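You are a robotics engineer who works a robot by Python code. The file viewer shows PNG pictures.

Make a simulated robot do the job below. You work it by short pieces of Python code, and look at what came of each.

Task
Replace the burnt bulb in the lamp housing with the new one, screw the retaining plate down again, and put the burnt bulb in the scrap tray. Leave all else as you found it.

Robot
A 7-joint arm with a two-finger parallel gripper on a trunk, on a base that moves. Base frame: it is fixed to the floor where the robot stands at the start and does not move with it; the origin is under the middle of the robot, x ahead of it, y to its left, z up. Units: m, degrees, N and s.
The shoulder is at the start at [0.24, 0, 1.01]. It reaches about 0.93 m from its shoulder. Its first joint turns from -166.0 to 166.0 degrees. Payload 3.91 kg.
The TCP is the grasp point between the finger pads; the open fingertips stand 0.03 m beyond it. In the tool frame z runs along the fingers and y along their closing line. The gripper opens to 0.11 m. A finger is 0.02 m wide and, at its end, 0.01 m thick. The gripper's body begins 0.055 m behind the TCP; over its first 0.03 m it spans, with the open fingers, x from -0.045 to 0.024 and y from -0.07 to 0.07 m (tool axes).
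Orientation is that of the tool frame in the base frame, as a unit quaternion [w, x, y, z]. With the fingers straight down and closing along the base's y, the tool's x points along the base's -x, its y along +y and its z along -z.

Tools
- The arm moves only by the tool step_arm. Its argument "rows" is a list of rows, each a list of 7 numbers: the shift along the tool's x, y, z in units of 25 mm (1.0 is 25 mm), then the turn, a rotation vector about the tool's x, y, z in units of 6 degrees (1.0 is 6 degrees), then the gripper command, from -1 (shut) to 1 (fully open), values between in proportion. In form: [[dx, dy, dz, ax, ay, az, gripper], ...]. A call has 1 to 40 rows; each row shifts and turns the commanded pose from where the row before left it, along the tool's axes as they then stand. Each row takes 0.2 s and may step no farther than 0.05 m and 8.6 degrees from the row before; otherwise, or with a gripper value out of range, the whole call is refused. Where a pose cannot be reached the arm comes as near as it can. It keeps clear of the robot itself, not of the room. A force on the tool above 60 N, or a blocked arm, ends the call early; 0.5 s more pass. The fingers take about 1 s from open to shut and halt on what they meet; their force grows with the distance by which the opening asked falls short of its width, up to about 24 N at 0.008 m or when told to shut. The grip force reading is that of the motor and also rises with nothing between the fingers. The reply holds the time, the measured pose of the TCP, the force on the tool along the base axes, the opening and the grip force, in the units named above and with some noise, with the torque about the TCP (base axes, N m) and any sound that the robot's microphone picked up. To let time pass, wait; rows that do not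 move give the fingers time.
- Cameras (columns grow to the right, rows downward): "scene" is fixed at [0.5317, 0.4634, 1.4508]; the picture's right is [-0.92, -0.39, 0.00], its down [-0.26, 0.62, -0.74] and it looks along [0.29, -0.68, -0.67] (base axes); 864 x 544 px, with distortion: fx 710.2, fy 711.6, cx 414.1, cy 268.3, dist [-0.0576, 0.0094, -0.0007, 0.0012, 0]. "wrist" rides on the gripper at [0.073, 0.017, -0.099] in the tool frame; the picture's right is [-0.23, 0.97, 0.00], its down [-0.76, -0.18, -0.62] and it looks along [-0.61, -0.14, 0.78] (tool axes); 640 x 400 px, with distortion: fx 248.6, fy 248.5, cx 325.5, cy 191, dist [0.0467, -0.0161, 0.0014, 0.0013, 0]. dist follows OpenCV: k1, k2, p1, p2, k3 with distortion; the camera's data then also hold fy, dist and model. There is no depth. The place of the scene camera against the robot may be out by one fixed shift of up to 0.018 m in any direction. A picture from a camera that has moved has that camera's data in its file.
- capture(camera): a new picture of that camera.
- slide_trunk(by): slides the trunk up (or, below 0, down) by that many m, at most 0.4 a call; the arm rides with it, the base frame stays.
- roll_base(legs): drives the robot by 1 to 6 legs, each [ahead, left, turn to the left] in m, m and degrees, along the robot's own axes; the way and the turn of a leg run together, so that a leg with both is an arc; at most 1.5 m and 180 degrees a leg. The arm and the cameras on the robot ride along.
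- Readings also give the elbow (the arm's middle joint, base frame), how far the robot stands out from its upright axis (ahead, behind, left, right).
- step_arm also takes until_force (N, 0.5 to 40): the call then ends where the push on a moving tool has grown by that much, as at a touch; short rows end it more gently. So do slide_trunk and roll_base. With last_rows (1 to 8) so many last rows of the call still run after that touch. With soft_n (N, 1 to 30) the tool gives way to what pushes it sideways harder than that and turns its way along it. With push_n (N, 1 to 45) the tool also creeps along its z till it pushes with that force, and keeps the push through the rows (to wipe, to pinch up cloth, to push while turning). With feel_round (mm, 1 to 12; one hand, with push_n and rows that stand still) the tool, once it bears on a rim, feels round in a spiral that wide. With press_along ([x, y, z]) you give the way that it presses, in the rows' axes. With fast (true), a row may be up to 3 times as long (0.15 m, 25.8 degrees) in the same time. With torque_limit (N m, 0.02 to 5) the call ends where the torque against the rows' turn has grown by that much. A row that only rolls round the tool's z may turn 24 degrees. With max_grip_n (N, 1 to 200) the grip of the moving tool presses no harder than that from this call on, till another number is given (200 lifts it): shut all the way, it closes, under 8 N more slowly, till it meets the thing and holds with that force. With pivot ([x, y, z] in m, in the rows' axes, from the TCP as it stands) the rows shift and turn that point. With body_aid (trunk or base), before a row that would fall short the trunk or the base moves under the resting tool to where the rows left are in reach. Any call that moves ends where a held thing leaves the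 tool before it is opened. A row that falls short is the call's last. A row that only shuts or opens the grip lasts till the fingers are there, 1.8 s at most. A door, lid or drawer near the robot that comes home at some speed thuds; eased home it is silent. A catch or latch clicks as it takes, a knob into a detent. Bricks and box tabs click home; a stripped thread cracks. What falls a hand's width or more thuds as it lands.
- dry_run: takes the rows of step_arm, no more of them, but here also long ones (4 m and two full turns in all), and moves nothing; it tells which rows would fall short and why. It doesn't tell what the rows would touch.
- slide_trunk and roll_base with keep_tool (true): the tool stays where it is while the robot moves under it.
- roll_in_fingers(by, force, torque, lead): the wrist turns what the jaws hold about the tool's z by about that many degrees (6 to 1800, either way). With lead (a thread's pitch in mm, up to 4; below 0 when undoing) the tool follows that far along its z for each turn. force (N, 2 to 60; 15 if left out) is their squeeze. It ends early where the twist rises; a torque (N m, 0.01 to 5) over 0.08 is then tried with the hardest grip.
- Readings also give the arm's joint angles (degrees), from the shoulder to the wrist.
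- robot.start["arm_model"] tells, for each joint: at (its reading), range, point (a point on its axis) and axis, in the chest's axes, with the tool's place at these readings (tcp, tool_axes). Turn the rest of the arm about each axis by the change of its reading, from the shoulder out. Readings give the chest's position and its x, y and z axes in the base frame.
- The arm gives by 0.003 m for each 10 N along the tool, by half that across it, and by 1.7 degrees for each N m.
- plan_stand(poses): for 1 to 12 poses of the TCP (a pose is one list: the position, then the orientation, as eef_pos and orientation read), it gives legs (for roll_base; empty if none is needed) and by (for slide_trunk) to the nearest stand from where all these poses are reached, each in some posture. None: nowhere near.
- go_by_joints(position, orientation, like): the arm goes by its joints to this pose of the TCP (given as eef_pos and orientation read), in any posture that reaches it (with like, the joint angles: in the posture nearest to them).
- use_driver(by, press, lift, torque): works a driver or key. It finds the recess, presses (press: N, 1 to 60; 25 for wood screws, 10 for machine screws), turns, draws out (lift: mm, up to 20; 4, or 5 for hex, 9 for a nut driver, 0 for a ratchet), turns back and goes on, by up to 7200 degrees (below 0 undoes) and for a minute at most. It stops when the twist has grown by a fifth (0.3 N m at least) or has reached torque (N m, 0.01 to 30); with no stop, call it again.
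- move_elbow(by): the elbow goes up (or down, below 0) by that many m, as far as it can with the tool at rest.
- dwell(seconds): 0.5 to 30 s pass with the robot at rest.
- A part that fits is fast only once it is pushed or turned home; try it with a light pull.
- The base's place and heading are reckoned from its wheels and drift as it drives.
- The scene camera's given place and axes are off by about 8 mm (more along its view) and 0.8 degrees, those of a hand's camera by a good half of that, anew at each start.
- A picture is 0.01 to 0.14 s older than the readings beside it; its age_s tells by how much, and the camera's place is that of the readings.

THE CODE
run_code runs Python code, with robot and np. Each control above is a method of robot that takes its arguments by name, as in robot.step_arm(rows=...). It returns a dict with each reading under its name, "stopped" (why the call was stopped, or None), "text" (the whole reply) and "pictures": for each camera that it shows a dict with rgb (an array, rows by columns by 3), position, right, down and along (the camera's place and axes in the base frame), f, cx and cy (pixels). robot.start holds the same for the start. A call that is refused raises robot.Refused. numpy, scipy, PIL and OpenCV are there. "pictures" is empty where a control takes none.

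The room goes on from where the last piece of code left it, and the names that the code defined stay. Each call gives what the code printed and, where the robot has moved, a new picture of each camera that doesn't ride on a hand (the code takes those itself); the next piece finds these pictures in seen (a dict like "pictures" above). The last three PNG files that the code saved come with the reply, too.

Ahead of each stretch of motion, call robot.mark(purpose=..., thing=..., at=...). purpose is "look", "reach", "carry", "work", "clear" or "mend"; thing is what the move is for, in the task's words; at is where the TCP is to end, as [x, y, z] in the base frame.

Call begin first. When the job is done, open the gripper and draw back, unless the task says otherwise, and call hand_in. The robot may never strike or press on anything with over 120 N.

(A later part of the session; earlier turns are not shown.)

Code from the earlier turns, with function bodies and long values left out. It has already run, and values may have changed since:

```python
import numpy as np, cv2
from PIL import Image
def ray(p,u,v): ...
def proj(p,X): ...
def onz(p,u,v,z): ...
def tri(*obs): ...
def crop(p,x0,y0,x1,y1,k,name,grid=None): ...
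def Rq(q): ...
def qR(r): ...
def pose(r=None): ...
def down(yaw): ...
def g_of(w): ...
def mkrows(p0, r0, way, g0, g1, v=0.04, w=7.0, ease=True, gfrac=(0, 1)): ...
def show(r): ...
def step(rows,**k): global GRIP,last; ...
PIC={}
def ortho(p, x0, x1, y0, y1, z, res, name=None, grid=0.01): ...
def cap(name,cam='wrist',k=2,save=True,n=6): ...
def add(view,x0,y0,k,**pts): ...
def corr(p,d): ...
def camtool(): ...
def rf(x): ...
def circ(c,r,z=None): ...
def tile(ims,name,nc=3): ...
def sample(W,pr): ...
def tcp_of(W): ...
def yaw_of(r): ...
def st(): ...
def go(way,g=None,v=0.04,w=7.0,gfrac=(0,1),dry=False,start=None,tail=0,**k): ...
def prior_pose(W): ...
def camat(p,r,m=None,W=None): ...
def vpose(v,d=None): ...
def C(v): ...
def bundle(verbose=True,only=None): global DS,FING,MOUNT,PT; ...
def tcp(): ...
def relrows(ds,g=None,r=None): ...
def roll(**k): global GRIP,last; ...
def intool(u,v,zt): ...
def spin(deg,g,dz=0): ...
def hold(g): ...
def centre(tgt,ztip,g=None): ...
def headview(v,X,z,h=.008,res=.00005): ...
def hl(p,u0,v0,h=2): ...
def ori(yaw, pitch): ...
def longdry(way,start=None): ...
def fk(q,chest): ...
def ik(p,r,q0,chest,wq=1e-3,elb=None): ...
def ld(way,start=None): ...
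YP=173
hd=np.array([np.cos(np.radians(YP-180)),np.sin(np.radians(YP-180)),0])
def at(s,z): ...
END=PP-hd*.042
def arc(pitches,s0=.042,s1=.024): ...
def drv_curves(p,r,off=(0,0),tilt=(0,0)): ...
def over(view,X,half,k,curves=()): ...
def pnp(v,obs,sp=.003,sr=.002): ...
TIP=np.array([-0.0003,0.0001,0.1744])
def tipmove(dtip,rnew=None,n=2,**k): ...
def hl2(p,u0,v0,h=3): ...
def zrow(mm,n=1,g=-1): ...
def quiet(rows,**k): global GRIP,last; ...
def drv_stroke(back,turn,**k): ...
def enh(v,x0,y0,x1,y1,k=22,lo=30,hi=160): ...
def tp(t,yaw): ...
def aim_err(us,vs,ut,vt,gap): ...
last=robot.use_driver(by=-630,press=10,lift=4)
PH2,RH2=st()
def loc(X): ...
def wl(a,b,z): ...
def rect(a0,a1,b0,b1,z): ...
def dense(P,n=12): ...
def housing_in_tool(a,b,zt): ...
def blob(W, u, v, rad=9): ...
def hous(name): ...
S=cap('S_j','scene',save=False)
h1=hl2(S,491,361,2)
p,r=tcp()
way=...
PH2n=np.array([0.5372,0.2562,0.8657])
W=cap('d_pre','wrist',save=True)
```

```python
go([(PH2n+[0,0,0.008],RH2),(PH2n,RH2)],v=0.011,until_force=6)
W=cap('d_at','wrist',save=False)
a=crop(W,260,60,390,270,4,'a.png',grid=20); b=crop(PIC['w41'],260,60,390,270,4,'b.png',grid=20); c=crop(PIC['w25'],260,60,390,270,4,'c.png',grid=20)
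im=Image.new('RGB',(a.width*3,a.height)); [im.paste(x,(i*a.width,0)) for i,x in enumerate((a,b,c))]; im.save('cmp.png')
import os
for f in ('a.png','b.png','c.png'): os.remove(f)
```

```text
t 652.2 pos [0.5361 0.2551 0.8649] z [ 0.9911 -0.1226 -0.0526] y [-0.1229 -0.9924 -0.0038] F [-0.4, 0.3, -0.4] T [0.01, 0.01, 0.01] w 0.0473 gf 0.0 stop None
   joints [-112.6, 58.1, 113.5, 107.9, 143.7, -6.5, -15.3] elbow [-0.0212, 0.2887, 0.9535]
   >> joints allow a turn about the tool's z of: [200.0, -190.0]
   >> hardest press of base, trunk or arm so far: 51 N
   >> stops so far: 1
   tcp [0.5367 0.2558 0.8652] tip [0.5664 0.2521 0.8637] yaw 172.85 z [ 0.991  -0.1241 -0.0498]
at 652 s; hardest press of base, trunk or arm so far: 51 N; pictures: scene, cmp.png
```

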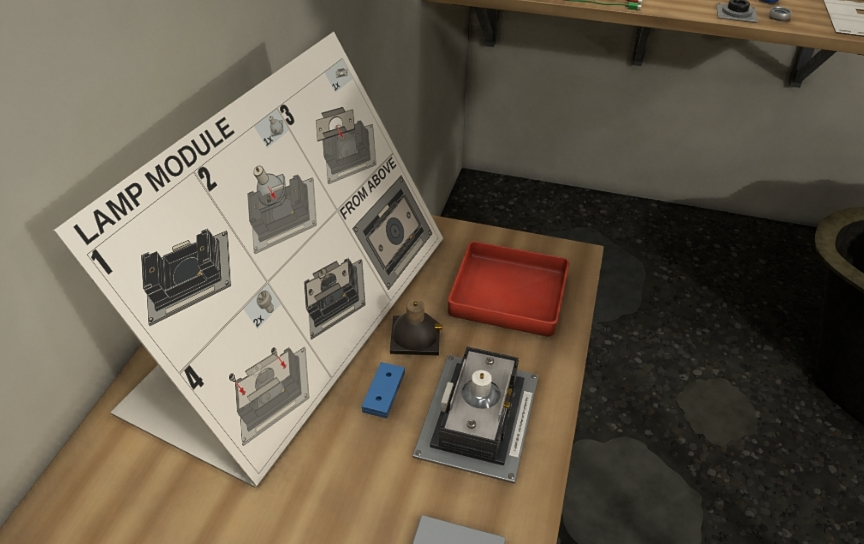

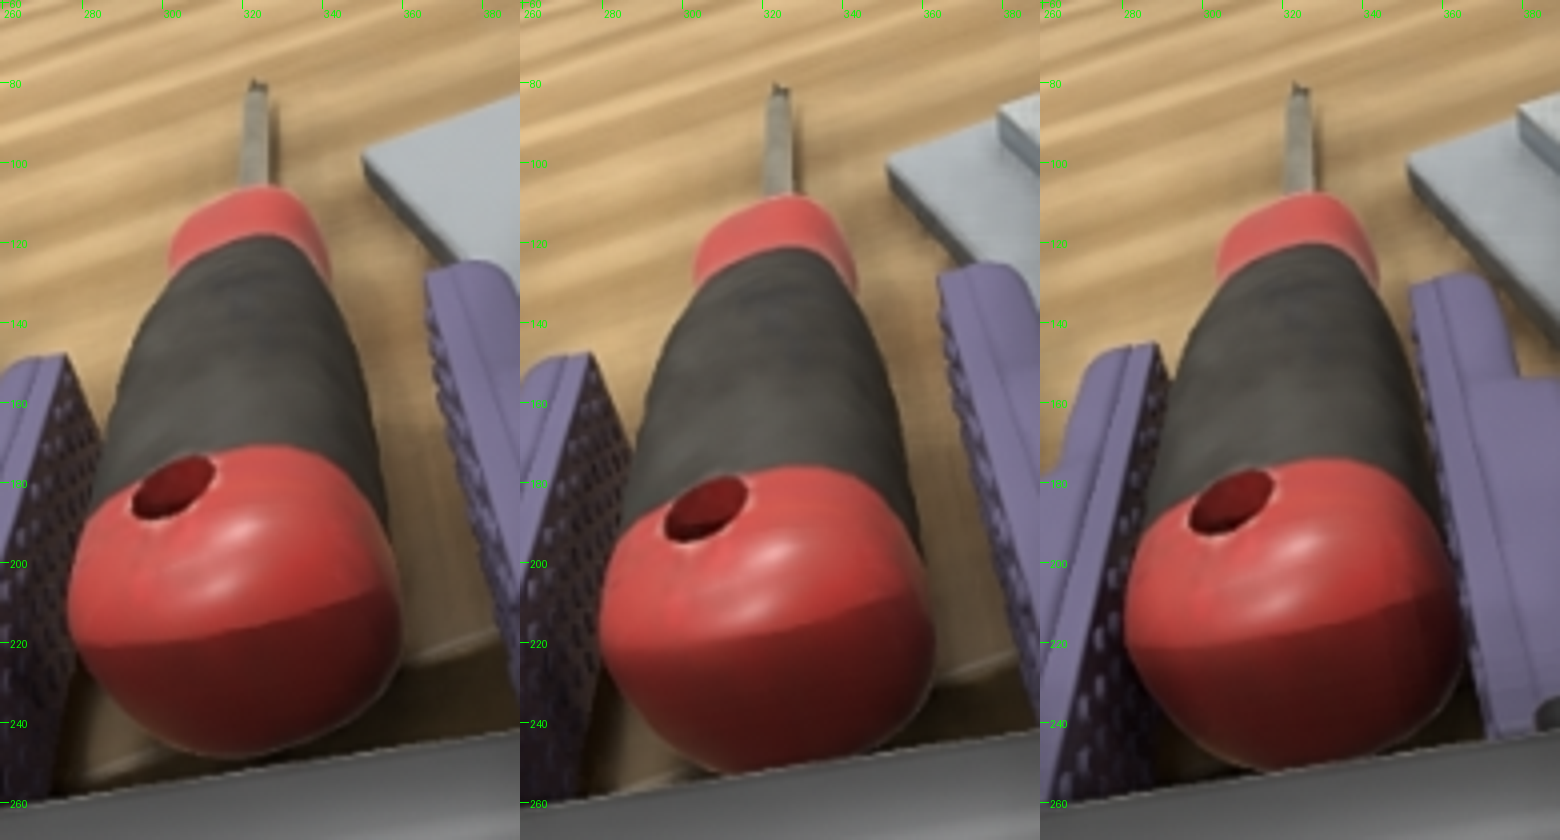

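```python
rows=relrows([np.array([0.0007,0.0007,0.0004])],g=g_of(0.04))+hold(-1)+hold(-1)
quiet(rows,max_grip_n=200)
W=cap('d_g','wrist',save=False)
a=crop(W,260,60,390,270,4,'a.png',grid=20); c=crop(PIC['w25'],260,60,390,270,4,'c.png',grid=20)
im=Image.new('RGB',(a.width*2,a.height)); [im.paste(x,(i*a.width,0)) for i,x in enumerate((a,c))]; im.save('cmp.png')
for f in ('a.png','c.png'): os.remove(f)
```

```text
t 653.3 tcp [0.5376 0.2571 0.8651] yaw 172 F [-0.2, 0.6, 0.5] Tz 0.02 w 0.0327 23.9 j2 58.7  []
at 653 s; hardest press of base, trunk or arm so far: 51 N; pictures: scene, cmp.png
```

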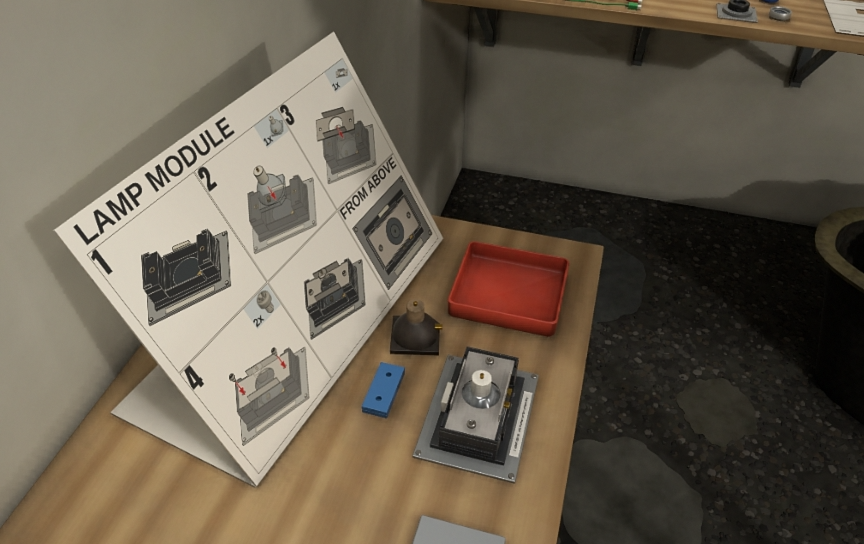

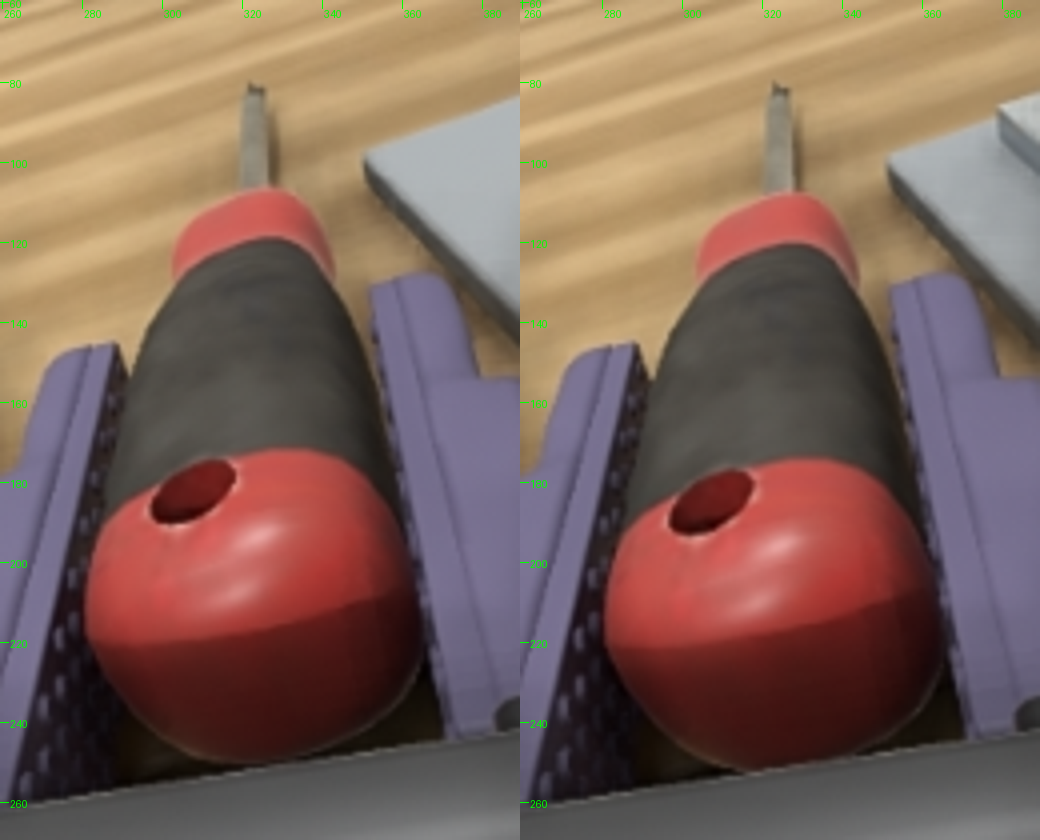

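```python
p,r=tcp()
tA=np.array([0.6396,0.0516,0.910])
robot.mark(purpose='carry',thing='screwdriver to the left screw',at=[0.6396,0.0516,1.072])
way=[(p+[0,0,0.025],r),(np.array([0.55,0.25,0.955]),ori(173,-80)),(np.array([0.58,0.2,1.06]),ori(163,-50)),(np.array([0.62,0.11,1.105]),ori(145,-20)),(np.array([0.6375,0.056,1.10]),ori(132,-2)),(tA-down(130).apply(TIP),down(130))]
print(ld(way,start=(p,r)))
go(way,v=0.035)
W=cap('dA1','wrist',save=False)
crop(W,294,50,354,110,14,'dA1_c.png',grid=10)
S=cap('S_k','scene',save=False)
crop(S,445,385,505,445,14,'S_k_c.png',grid=10)
```

```text
every row is in reach
t 657.2 pos [0.6391 0.0504 1.0843] z [ 0.0073 -0.0034 -1.    ] y [-0.7638 -0.6455 -0.0034] F [0.8, 0.1, -1.9] T [-0.04, -0.02, -0.01] w 0.0327 gf 24.2 stop None
   joints [-47.1, 110.6, 93.9, 81.3, 69.2, 89.1, 16.4] elbow [0.3154, 0.2211, 1.2773]
   >> joints allow a turn about the tool's z of: [150.0, -190.0]
   >> hardest press of base, trunk or arm so far: 51 N
   >> stops so far: 1
   tcp [0.64   0.0506 1.0839] tip [0.6402 0.0505 1.0539] yaw 130.13 z [ 0.0073 -0.0028 -1.    ]
at 657 s; hardest press of base, trunk or arm so far: 51 N; pictures: scene, dA1_c.png, S_k_c.png
```

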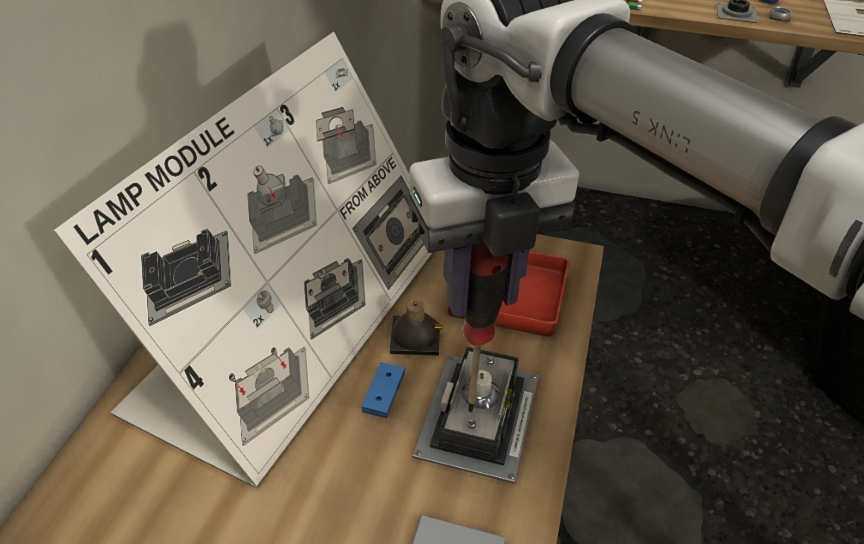

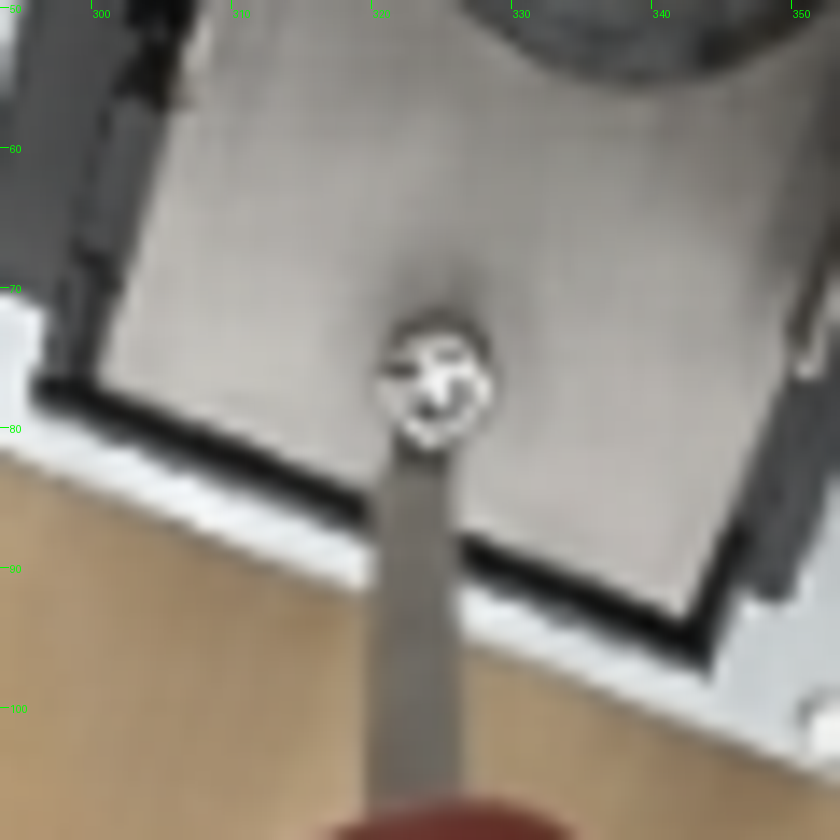

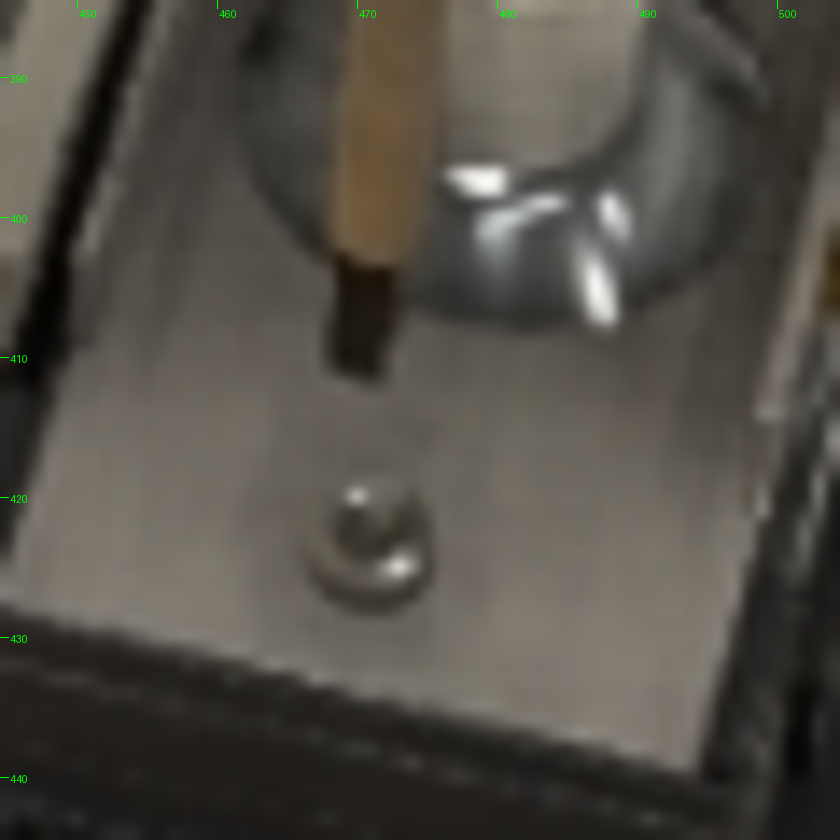

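```python
p,r=tcp(); gap=p[2]-0.1748-0.892
e=aim_err(324.6,77.3,323.3,81.2,gap); print('gap',gap,'err tool',e,'base',r.apply(e))
tip_goal=p+r.apply(TIP)+r.apply(e)+r.apply([0,0,gap]); print('screw as TIP',tip_goal)
robot.mark(purpose='reach',thing='left screw with the screwdriver',at=[0.639,0.0516,1.072])
last=robot.move_elbow(by=-0.07); show(last); p,r=st()
go([(np.array([tip_goal[0],tip_goal[1],0.8978])-down(130).apply(TIP),down(130))],v=0.006)
W=cap('dA2','wrist',save=False)
crop(W,304,60,344,100,20,'dA2_c.png',grid=5)
S=cap('S_l','scene',save=False)
crop(S,450,398,490,438,20,'S_l_c.png',grid=5)
```

```text
gap 0.01710310762256484 err tool [-0.001   0.0011  0.    ] base [-0.0015  0.     -0.    ]
screw as TIP [0.6397 0.0502 0.8924]
t 658.3 pos [0.6391 0.0503 1.0846] z [ 0.0054 -0.0025 -1.    ] y [-0.7638 -0.6455 -0.0025] F [-0.6, 0.4, -0.8] T [0.02, 0.03, 0.01] w 0.0327 gf 23.7 stop None
   joints [-46.5, 98.9, 80.3, 81.2, 82.7, 100.5, 13.5] elbow [0.3341, 0.2315, 1.2183]
   >> hardest press of base, trunk or arm so far: 51 N
   >> stops so far: 1
   tcp [0.64   0.0505 1.0842] tip [0.6402 0.0504 1.0542] yaw 130.16 z [ 0.0064 -0.0027 -1.    ]
t 659.0 pos [0.6383 0.0509 1.0727] z [-0.0036  0.0017 -1.    ] y [-0.7638 -0.6455  0.0017] F [-0.4, -0.3, -0.4] T [0.02, 0.0, -0.02] w 0.0327 gf 24.3 stop None
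   joints [-46.4, 98.2, 81.3, 81.3, 83.1, 100.1, 13.5] elbow [0.3346, 0.2334, 1.2125]
   >> joints allow a turn about the tool's z of: [150.0, -190.0]
   >> hardest press of base, trunk or arm so far: 51 N
   >> stops so far: 1
   tcp [0.6395 0.0511 1.0726] tip [0.6394 0.0512 1.0426] yaw 130.21 z [-0.0039  0.0021 -1.    ]
at 659 s; hardest press of base, trunk or arm so far: 51 N; pictures: scene, dA2_c.png, S_l_c.png
```

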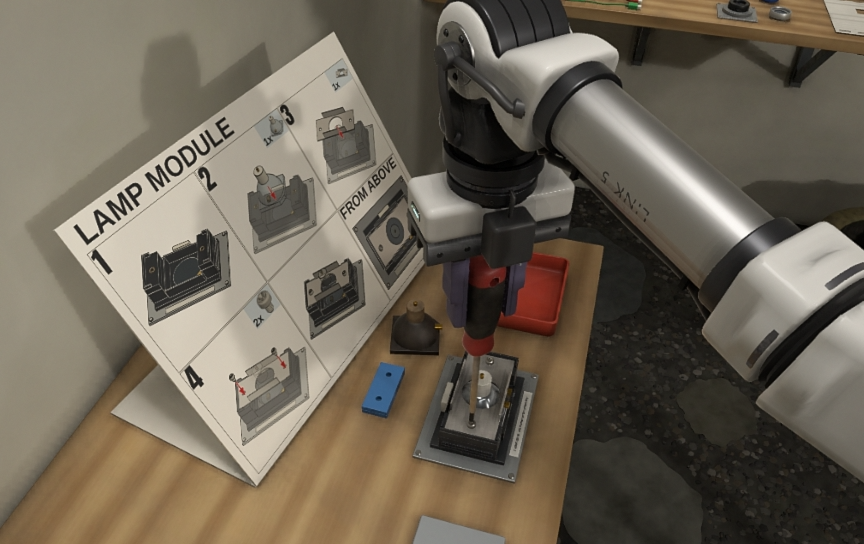

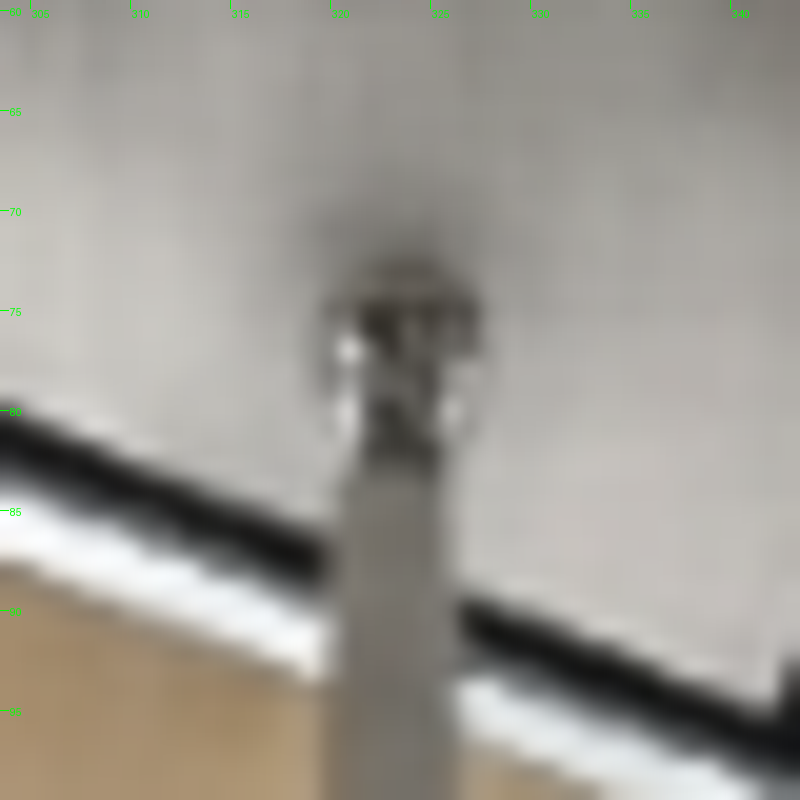

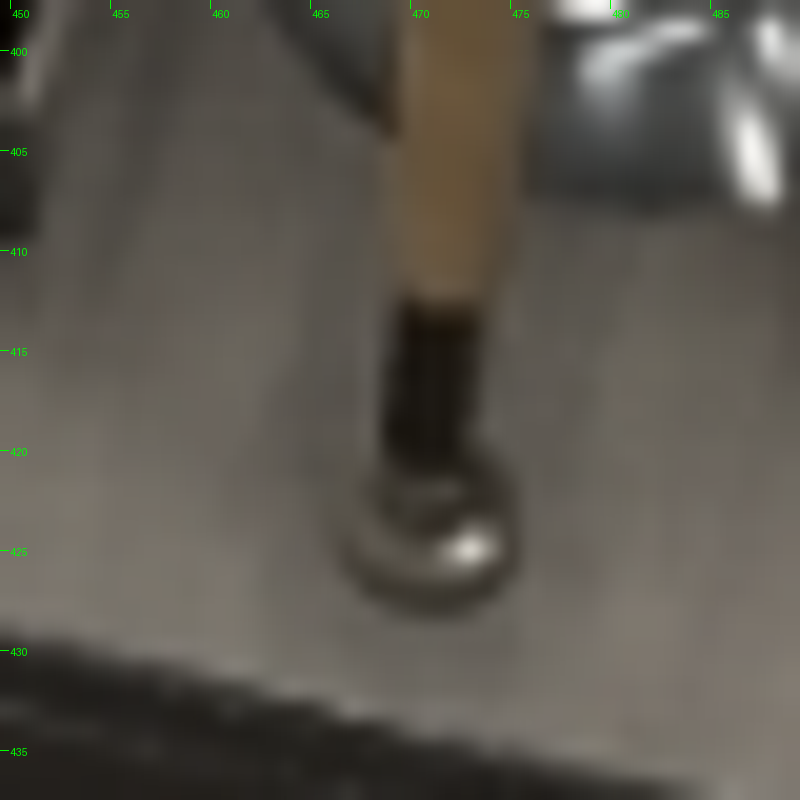

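```python
robot.mark(purpose='work',thing='left screw: tighten with the screwdriver',at=[0.639,0.051,1.064])
last=robot.use_driver(by=1080,press=10,lift=4); print(last['text']); st()
S=cap('S_m','scene',save=False)
crop(S,450,398,490,438,20,'S_m_c.png',grid=5); print(hl2(S,473,426,2))
W=cap('dA3','wrist',save=False)
crop(W,294,50,354,110,14,'dA3_c.png',grid=5)
```

```text
time_s: 721.9
eef_pos: [0.6393, 0.0525, 1.0624]
orientation: [0.005, 0.973, -0.231, 0.003]
ft_force: [-0.2, 0.6, -0.6]
wrist_torque: [-0.03, -0.04, 0.0]
width: 0.0327
gripper_force: 24.1
joint angles: [-47.6, 102.5, 87.4, 82.2, 77.5, 93.8, -8.6]
elbow: [0.3295, 0.2326, 1.2328]
trunk travel left (down, up): [-0.669, 0.013]
robot x, y, heading: [-0.1799, 0.0031, 0.0]
stands out: [0.899, 0.34, 0.34, 0.34]
chest position: [-0.0372, -0.0002, 1.1545]
chest axes: [[1.0, -0.0023, 0.0001], [0.0023, 1.0, -0.0002], [-0.0001, 0.0002, 1.0]]
hardest press of base, trunk or arm so far: 51 N
stops so far: 1
turned: 591.0
stopped: the twist has grown
   tcp [0.6401 0.0522 1.0627] tip [0.6402 0.0519 1.0327] yaw 153.22 z [ 0.0035 -0.0101 -0.9999]
(np.float64(472.81), np.float64(425.97))
at 722 s; hardest press of base, trunk or arm so far: 51 N; pictures: scene, S_m_c.png, dA3_c.png
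```

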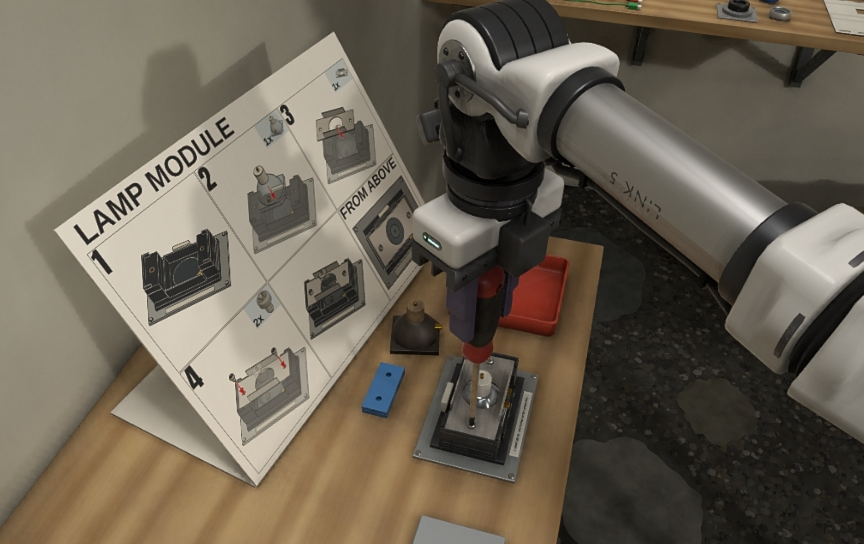

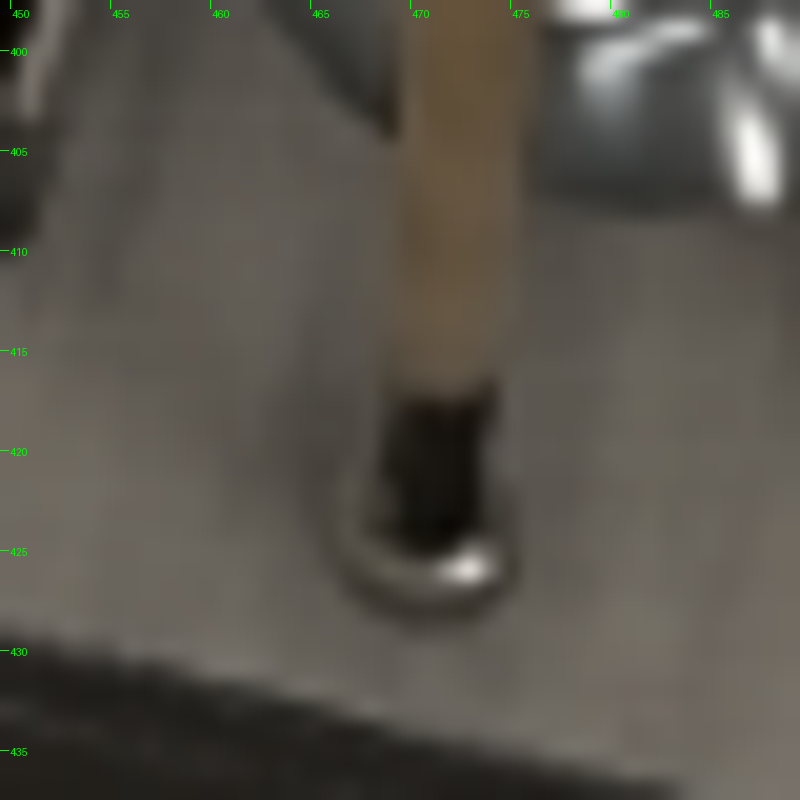

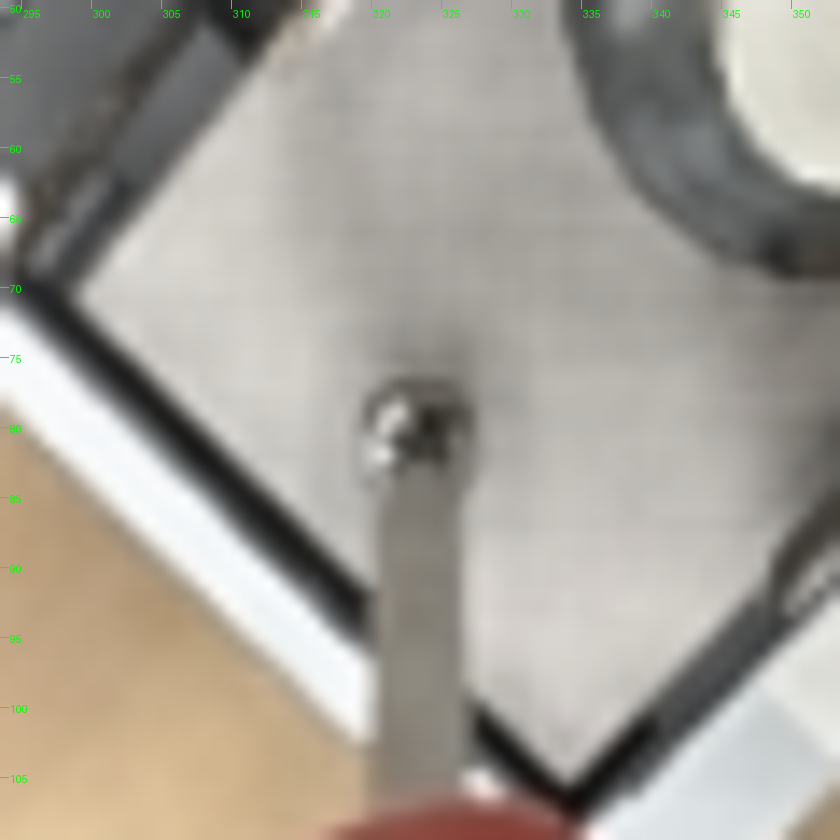

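```python
TIP=np.array([-0.0003,-0.0009,0.1746])
p,r=tcp(); Y=150
def tp(x,y,z,yaw=Y): return (np.array([x,y,z])-down(yaw).apply(TIP),down(yaw))
robot.mark(purpose='reach',thing='right screw with the screwdriver',at=[0.648,-0.0316,1.072])
go([(p+r.apply([0,0,-0.014]),r),tp(0.640,0.048,0.928),tp(0.644,0.01,0.937),tp(0.648,-0.028,0.928),tp(0.6485,-0.0316,0.906)],v=0.018)
W=cap('dB1','wrist',save=False)
crop(W,304,60,344,100,20,'dB1_c.png',grid=5)
S=cap('S_n','scene',save=False)
crop(S,470,335,510,375,20,'S_n_c.png',grid=5)
```

```text
t 724.2 pos [ 0.6492 -0.0321  1.0807] z [-0.0028  0.0049 -1.    ] y [-0.5003 -0.8659 -0.0028] F [0.2, 0.0, -1.2] T [-0.01, -0.04, -0.02] w 0.0327 gf 24.3 stop None
   joints [-37.6, 104.5, 87.7, 78.8, 76.3, 95.2, -12.2] elbow [0.3632, 0.1815, 1.246]
   >> joints allow a turn about the tool's z of: [180.0, -160.0]
   >> hardest press of base, trunk or arm so far: 51 N
   >> stops so far: 1
   tcp [ 0.6494 -0.0326  1.0798] tip [ 0.6493 -0.0325  1.0498] yaw 149.93 z [-0.0026  0.0038 -1.    ]
at 724 s; hardest press of base, trunk or arm so far: 51 N; pictures: scene, dB1_c.png, S_n_c.png
```

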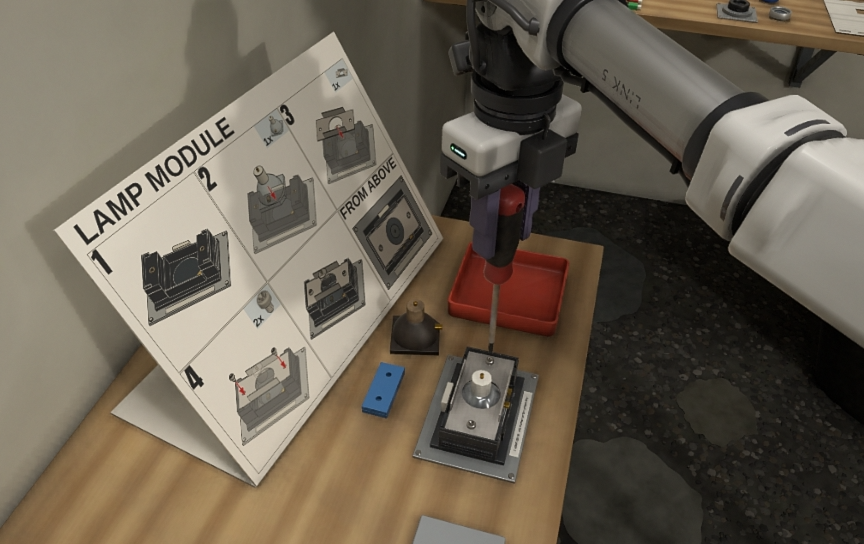

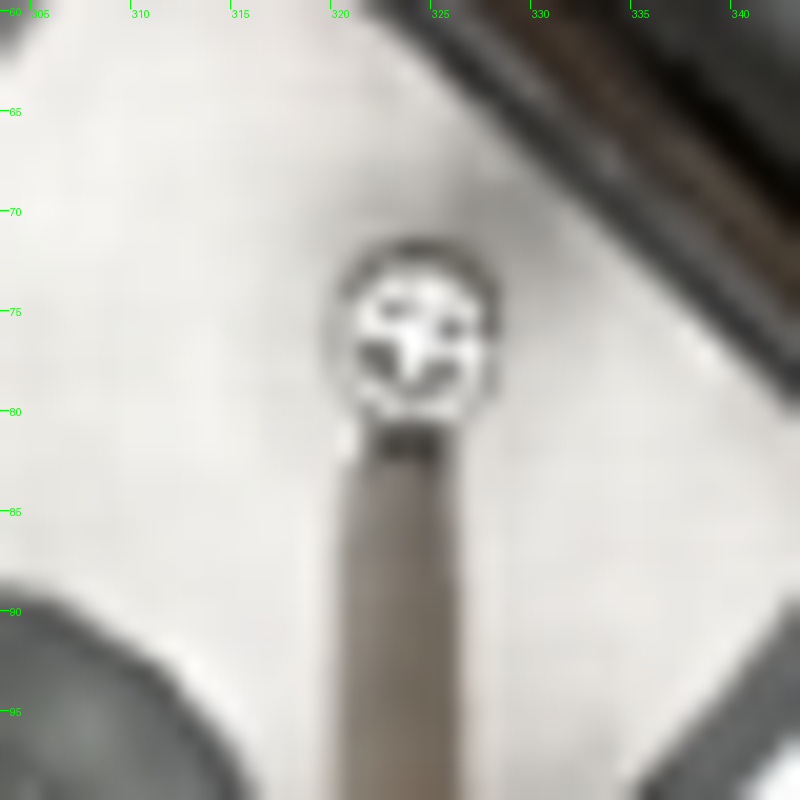

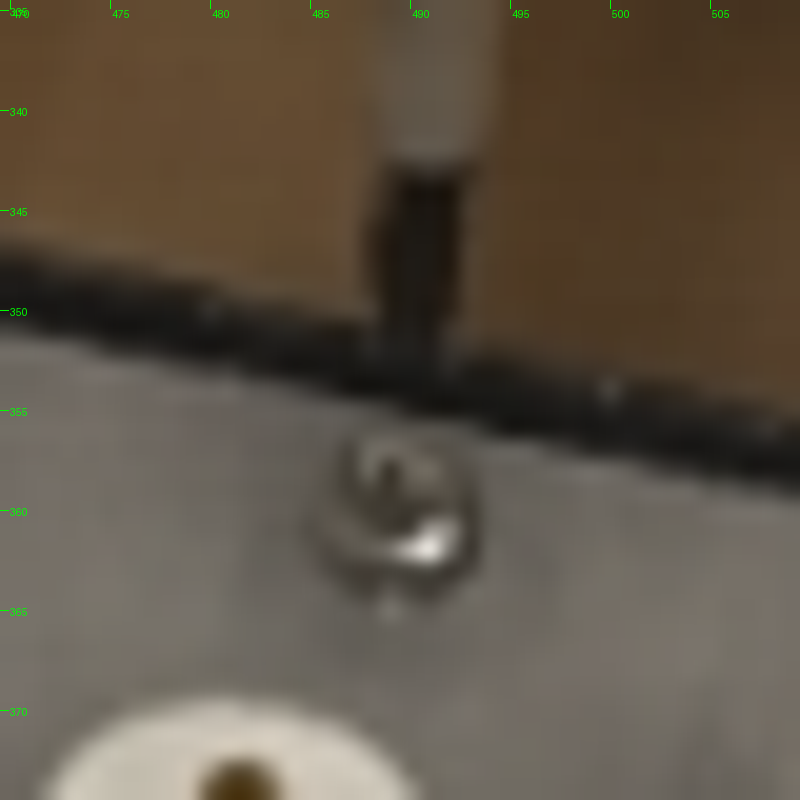

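```python
p,r=tcp(); gap=p[2]-0.1748-0.8917
e=aim_err(324.2,76.6,323.7,81.2,gap); print('gap',gap,'err tool',e,'base',r.apply(e))
dz=gap-0.0055
quiet([[e[0]*0.6/.025,e[1]*0.6/.025,dz/2/.025,0,0,0,-1],[0,0,dz/2/.025,0,0,0,-1]])
W=cap('dB2','wrist',save=False)
crop(W,304,60,344,100,20,'dB2_c.png',grid=5)
S=cap('S_o','scene',save=False)
crop(S,470,335,510,375,20,'S_o_c.png',grid=5)
```

```text
gap 0.01328309760804125 err tool [0.0008 0.0007 0.    ] base [ 0.0004 -0.001  -0.    ]
t 724.9 tcp [ 0.6492 -0.0336  1.0723] yaw 150 F [-0.1, -0.2, -0.7] Tz -0.02 w 0.0327 24.3 j2 103.9  []
at 725 s; hardest press of base, trunk or arm so far: 51 N; pictures: scene, dB2_c.png, S_o_c.png
```

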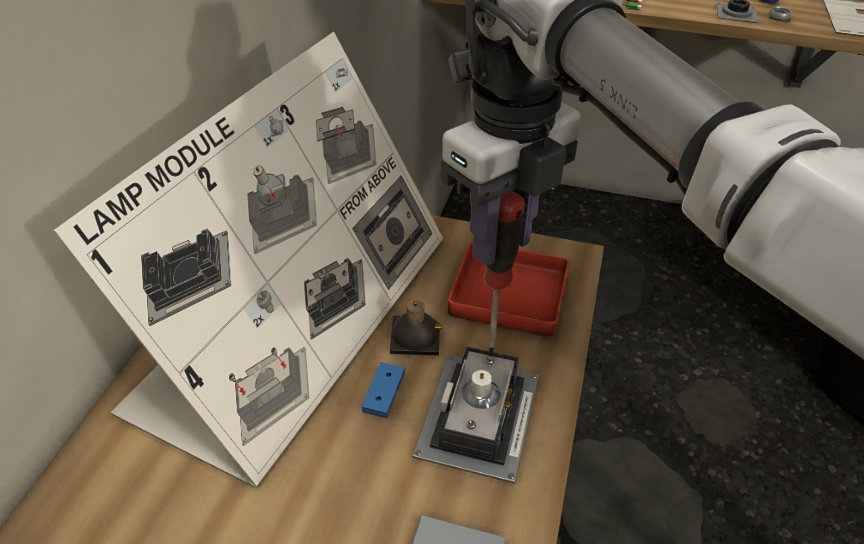

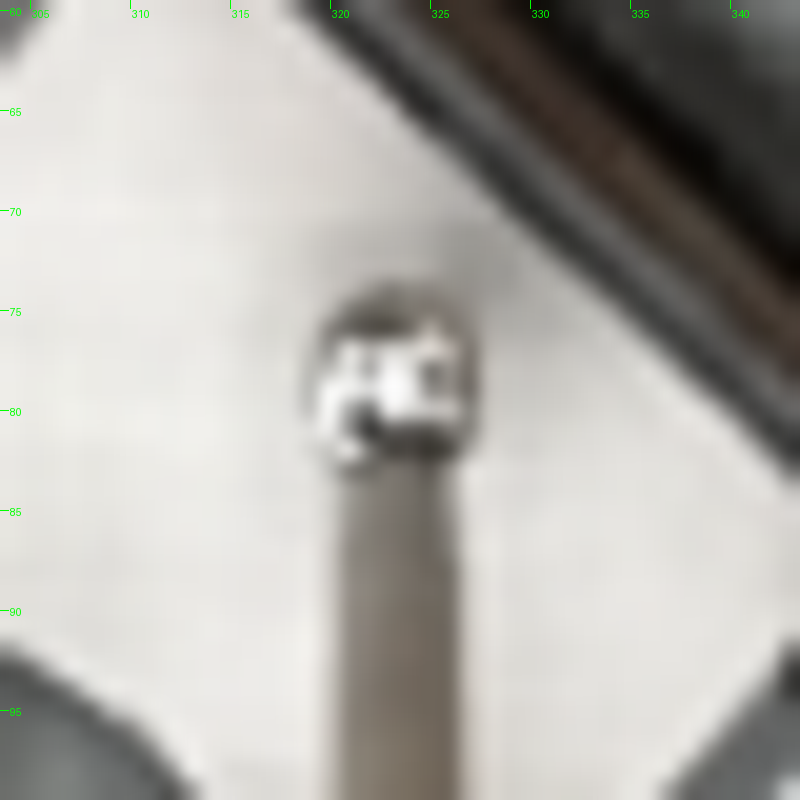

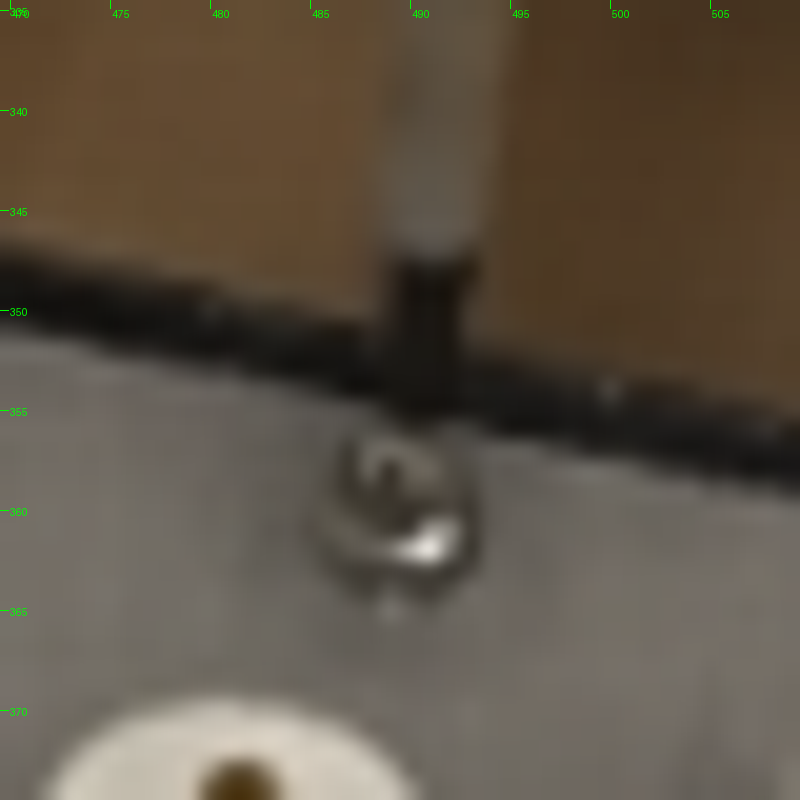

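```python
robot.mark(purpose='work',thing='right screw: tighten with the screwdriver',at=[0.649,-0.0325,1.063])
last=robot.use_driver(by=1080,press=10,lift=4); print(last['text']); st()
S=cap('S_p','scene',save=False)
crop(S,470,335,510,375,20,'S_p_c.png',grid=5); print(hl2(S,491,362,2),hl2(S,473,426,2))
W=cap('dB3','wrist',save=False)
crop(W,294,50,354,110,14,'dB3_c.png',grid=5)
```

```text
time_s: 780.7
eef_pos: [0.6478, -0.0328, 1.0618]
orientation: [0.0, 1.0, 0.016, 0.005]
ft_force: [0.6, 0.1, -1.3]
wrist_torque: [-0.03, 0.05, -0.01]
width: 0.0327
gripper_force: 24.3
joint angles: [-38.5, 104.9, 90.0, 80.9, 75.7, 91.9, -44.6]
elbow: [0.3577, 0.1876, 1.2467]
trunk travel left (down, up): [-0.667, 0.015]
robot x, y, heading: [-0.1798, 0.003, 0.0]
stands out: [0.923, 0.34, 0.34, 0.34]
chest position: [-0.0364, -0.0008, 1.1518]
chest axes: [[1.0, -0.0023, 0.0001], [0.0023, 1.0, 0.0], [-0.0001, 0.0, 1.0]]
hardest press of base, trunk or arm so far: 51 N
stops so far: 1
turned: 738.0
stopped: the twist has grown
   tcp [ 0.6474 -0.0324  1.062 ] tip [ 0.6477 -0.0324  1.0321] yaw -178.26 z [ 0.0106  0.0007 -0.9999]
(np.float64(490.88), np.float64(362.62)) (np.float64(473.0), np.float64(426.11))
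at 781 s; hardest press of base, trunk or arm so far: 51 N; pictures: scene, S_p_c.png, dB3_c.png
```

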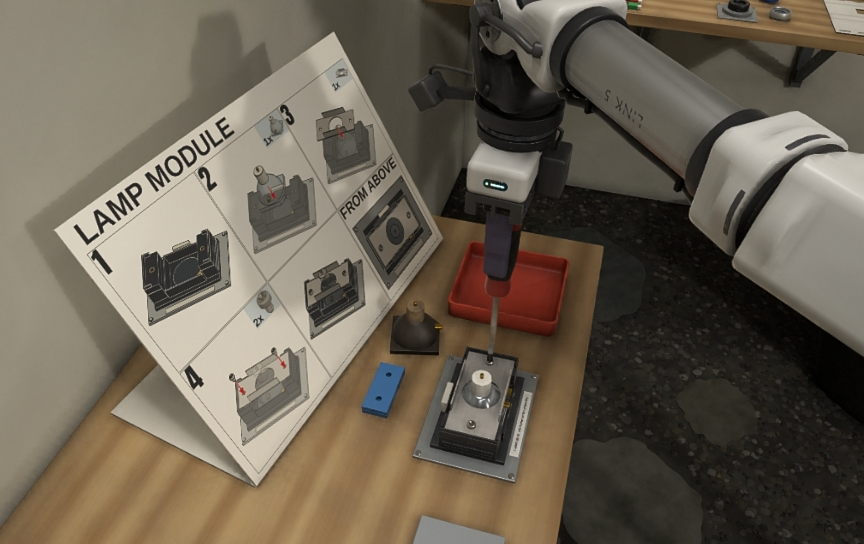

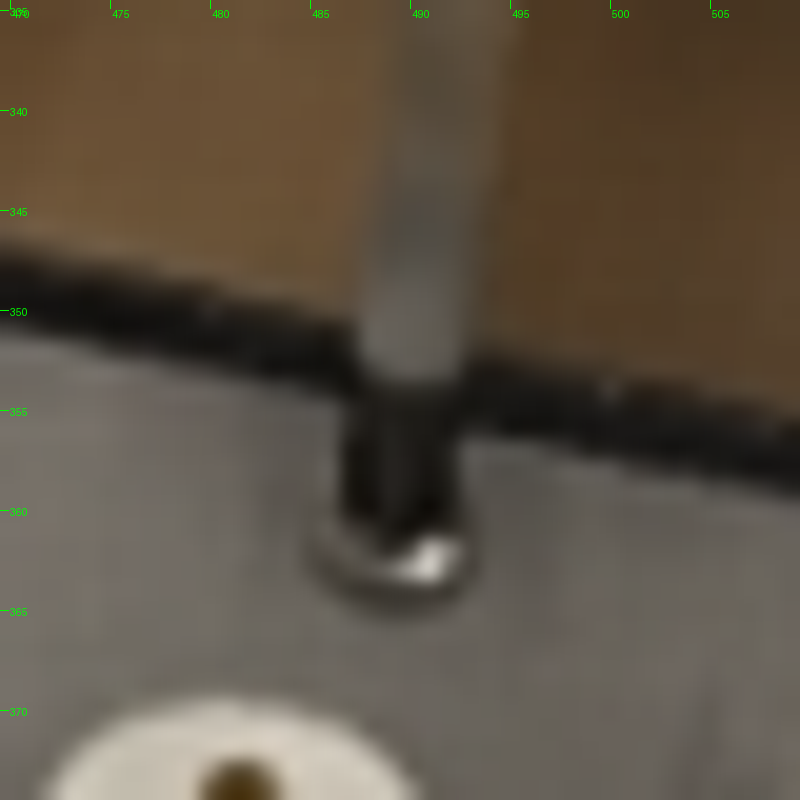

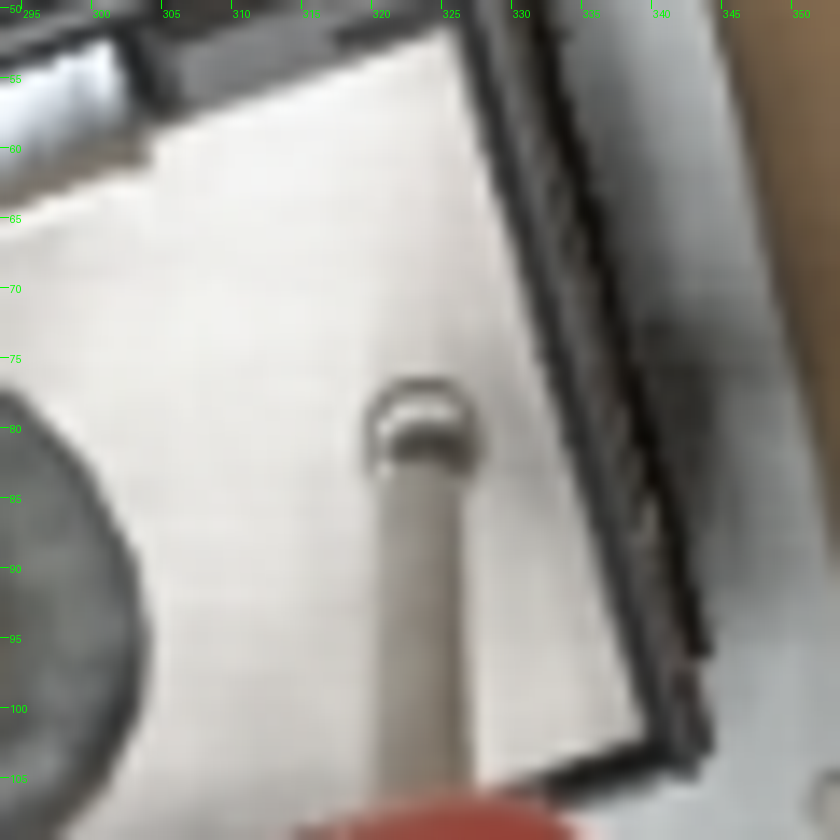

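```python
p,r=tcp()
robot.mark(purpose='carry',thing='screwdriver to the bench edge for the regrip',at=[float(x) for x in PH2n])
way=[(p+r.apply([0,0,-0.016]),r),(np.array([0.646,-0.022,1.112]),down(180)),(np.array([0.62,0.11,1.112]),ori(176,-20)),(np.array([0.58,0.2,1.06]),ori(174,-50)),(np.array([0.55,0.25,0.955]),ori(173,-80)),(PH2n+[0,0,0.018],RH2)]
print(ld(way,start=(p,r)))
go(way,v=0.035)
W=cap('d_down','wrist',save=False)
a=crop(W,260,60,390,270,4,'a.png',grid=20); c=crop(PIC['d_g'],260,60,390,270,4,'c.png',grid=20)
im=Image.new('RGB',(a.width*2,a.height)); [im.paste(x,(i*a.width,0)) for i,x in enumerate((a,c))]; im.save('cmp.png')
for f in ('a.png','c.png'): os.remove(f)
S=cap('S_q','scene',save=False)
a=crop(S,420,335,540,465,7,'a.png',grid=20)
c=crop(robot.start['pictures']['scene'],420,335,540,465,7,'c.png',grid=20)
im=Image.new('RGB',(a.width*2,a.height)); [im.paste(x,(i*a.width,0)) for i,x in enumerate((a,c))]; im.save('cmp2.png')
for f in ('a.png','c.png'): os.remove(f)
print(hl2(S,491,362,2),hl2(S,473,426,2))
```

```text
every row is in reach
t 784.6 pos [0.5382 0.256  0.8856] z [ 0.9903 -0.1266 -0.0574] y [-0.1274 -0.9918 -0.0105] F [0.9, 0.0, -1.6] T [0.0, 0.07, -0.01] w 0.033 gf 24.1 stop None
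   joints [-112.3, 59.8, 111.4, 110.7, 136.7, -3.6, -10.2] elbow [-0.0217, 0.2949, 0.9607]
   >> joints allow a turn about the tool's z of: [200.0, -190.0]
   >> hardest press of base, trunk or arm so far: 51 N
   >> stops so far: 1
   tcp [0.5381 0.2555 0.8855] tip [0.5679 0.2517 0.8838] yaw 172.72 z [ 0.9904 -0.1259 -0.0565]
(np.float64(490.87), np.float64(362.52)) (np.float64(473.02), np.float64(426.12))
at 785 s; hardest press of base, trunk or arm so far: 51 N; pictures: scene, cmp.png, cmp2.png
```

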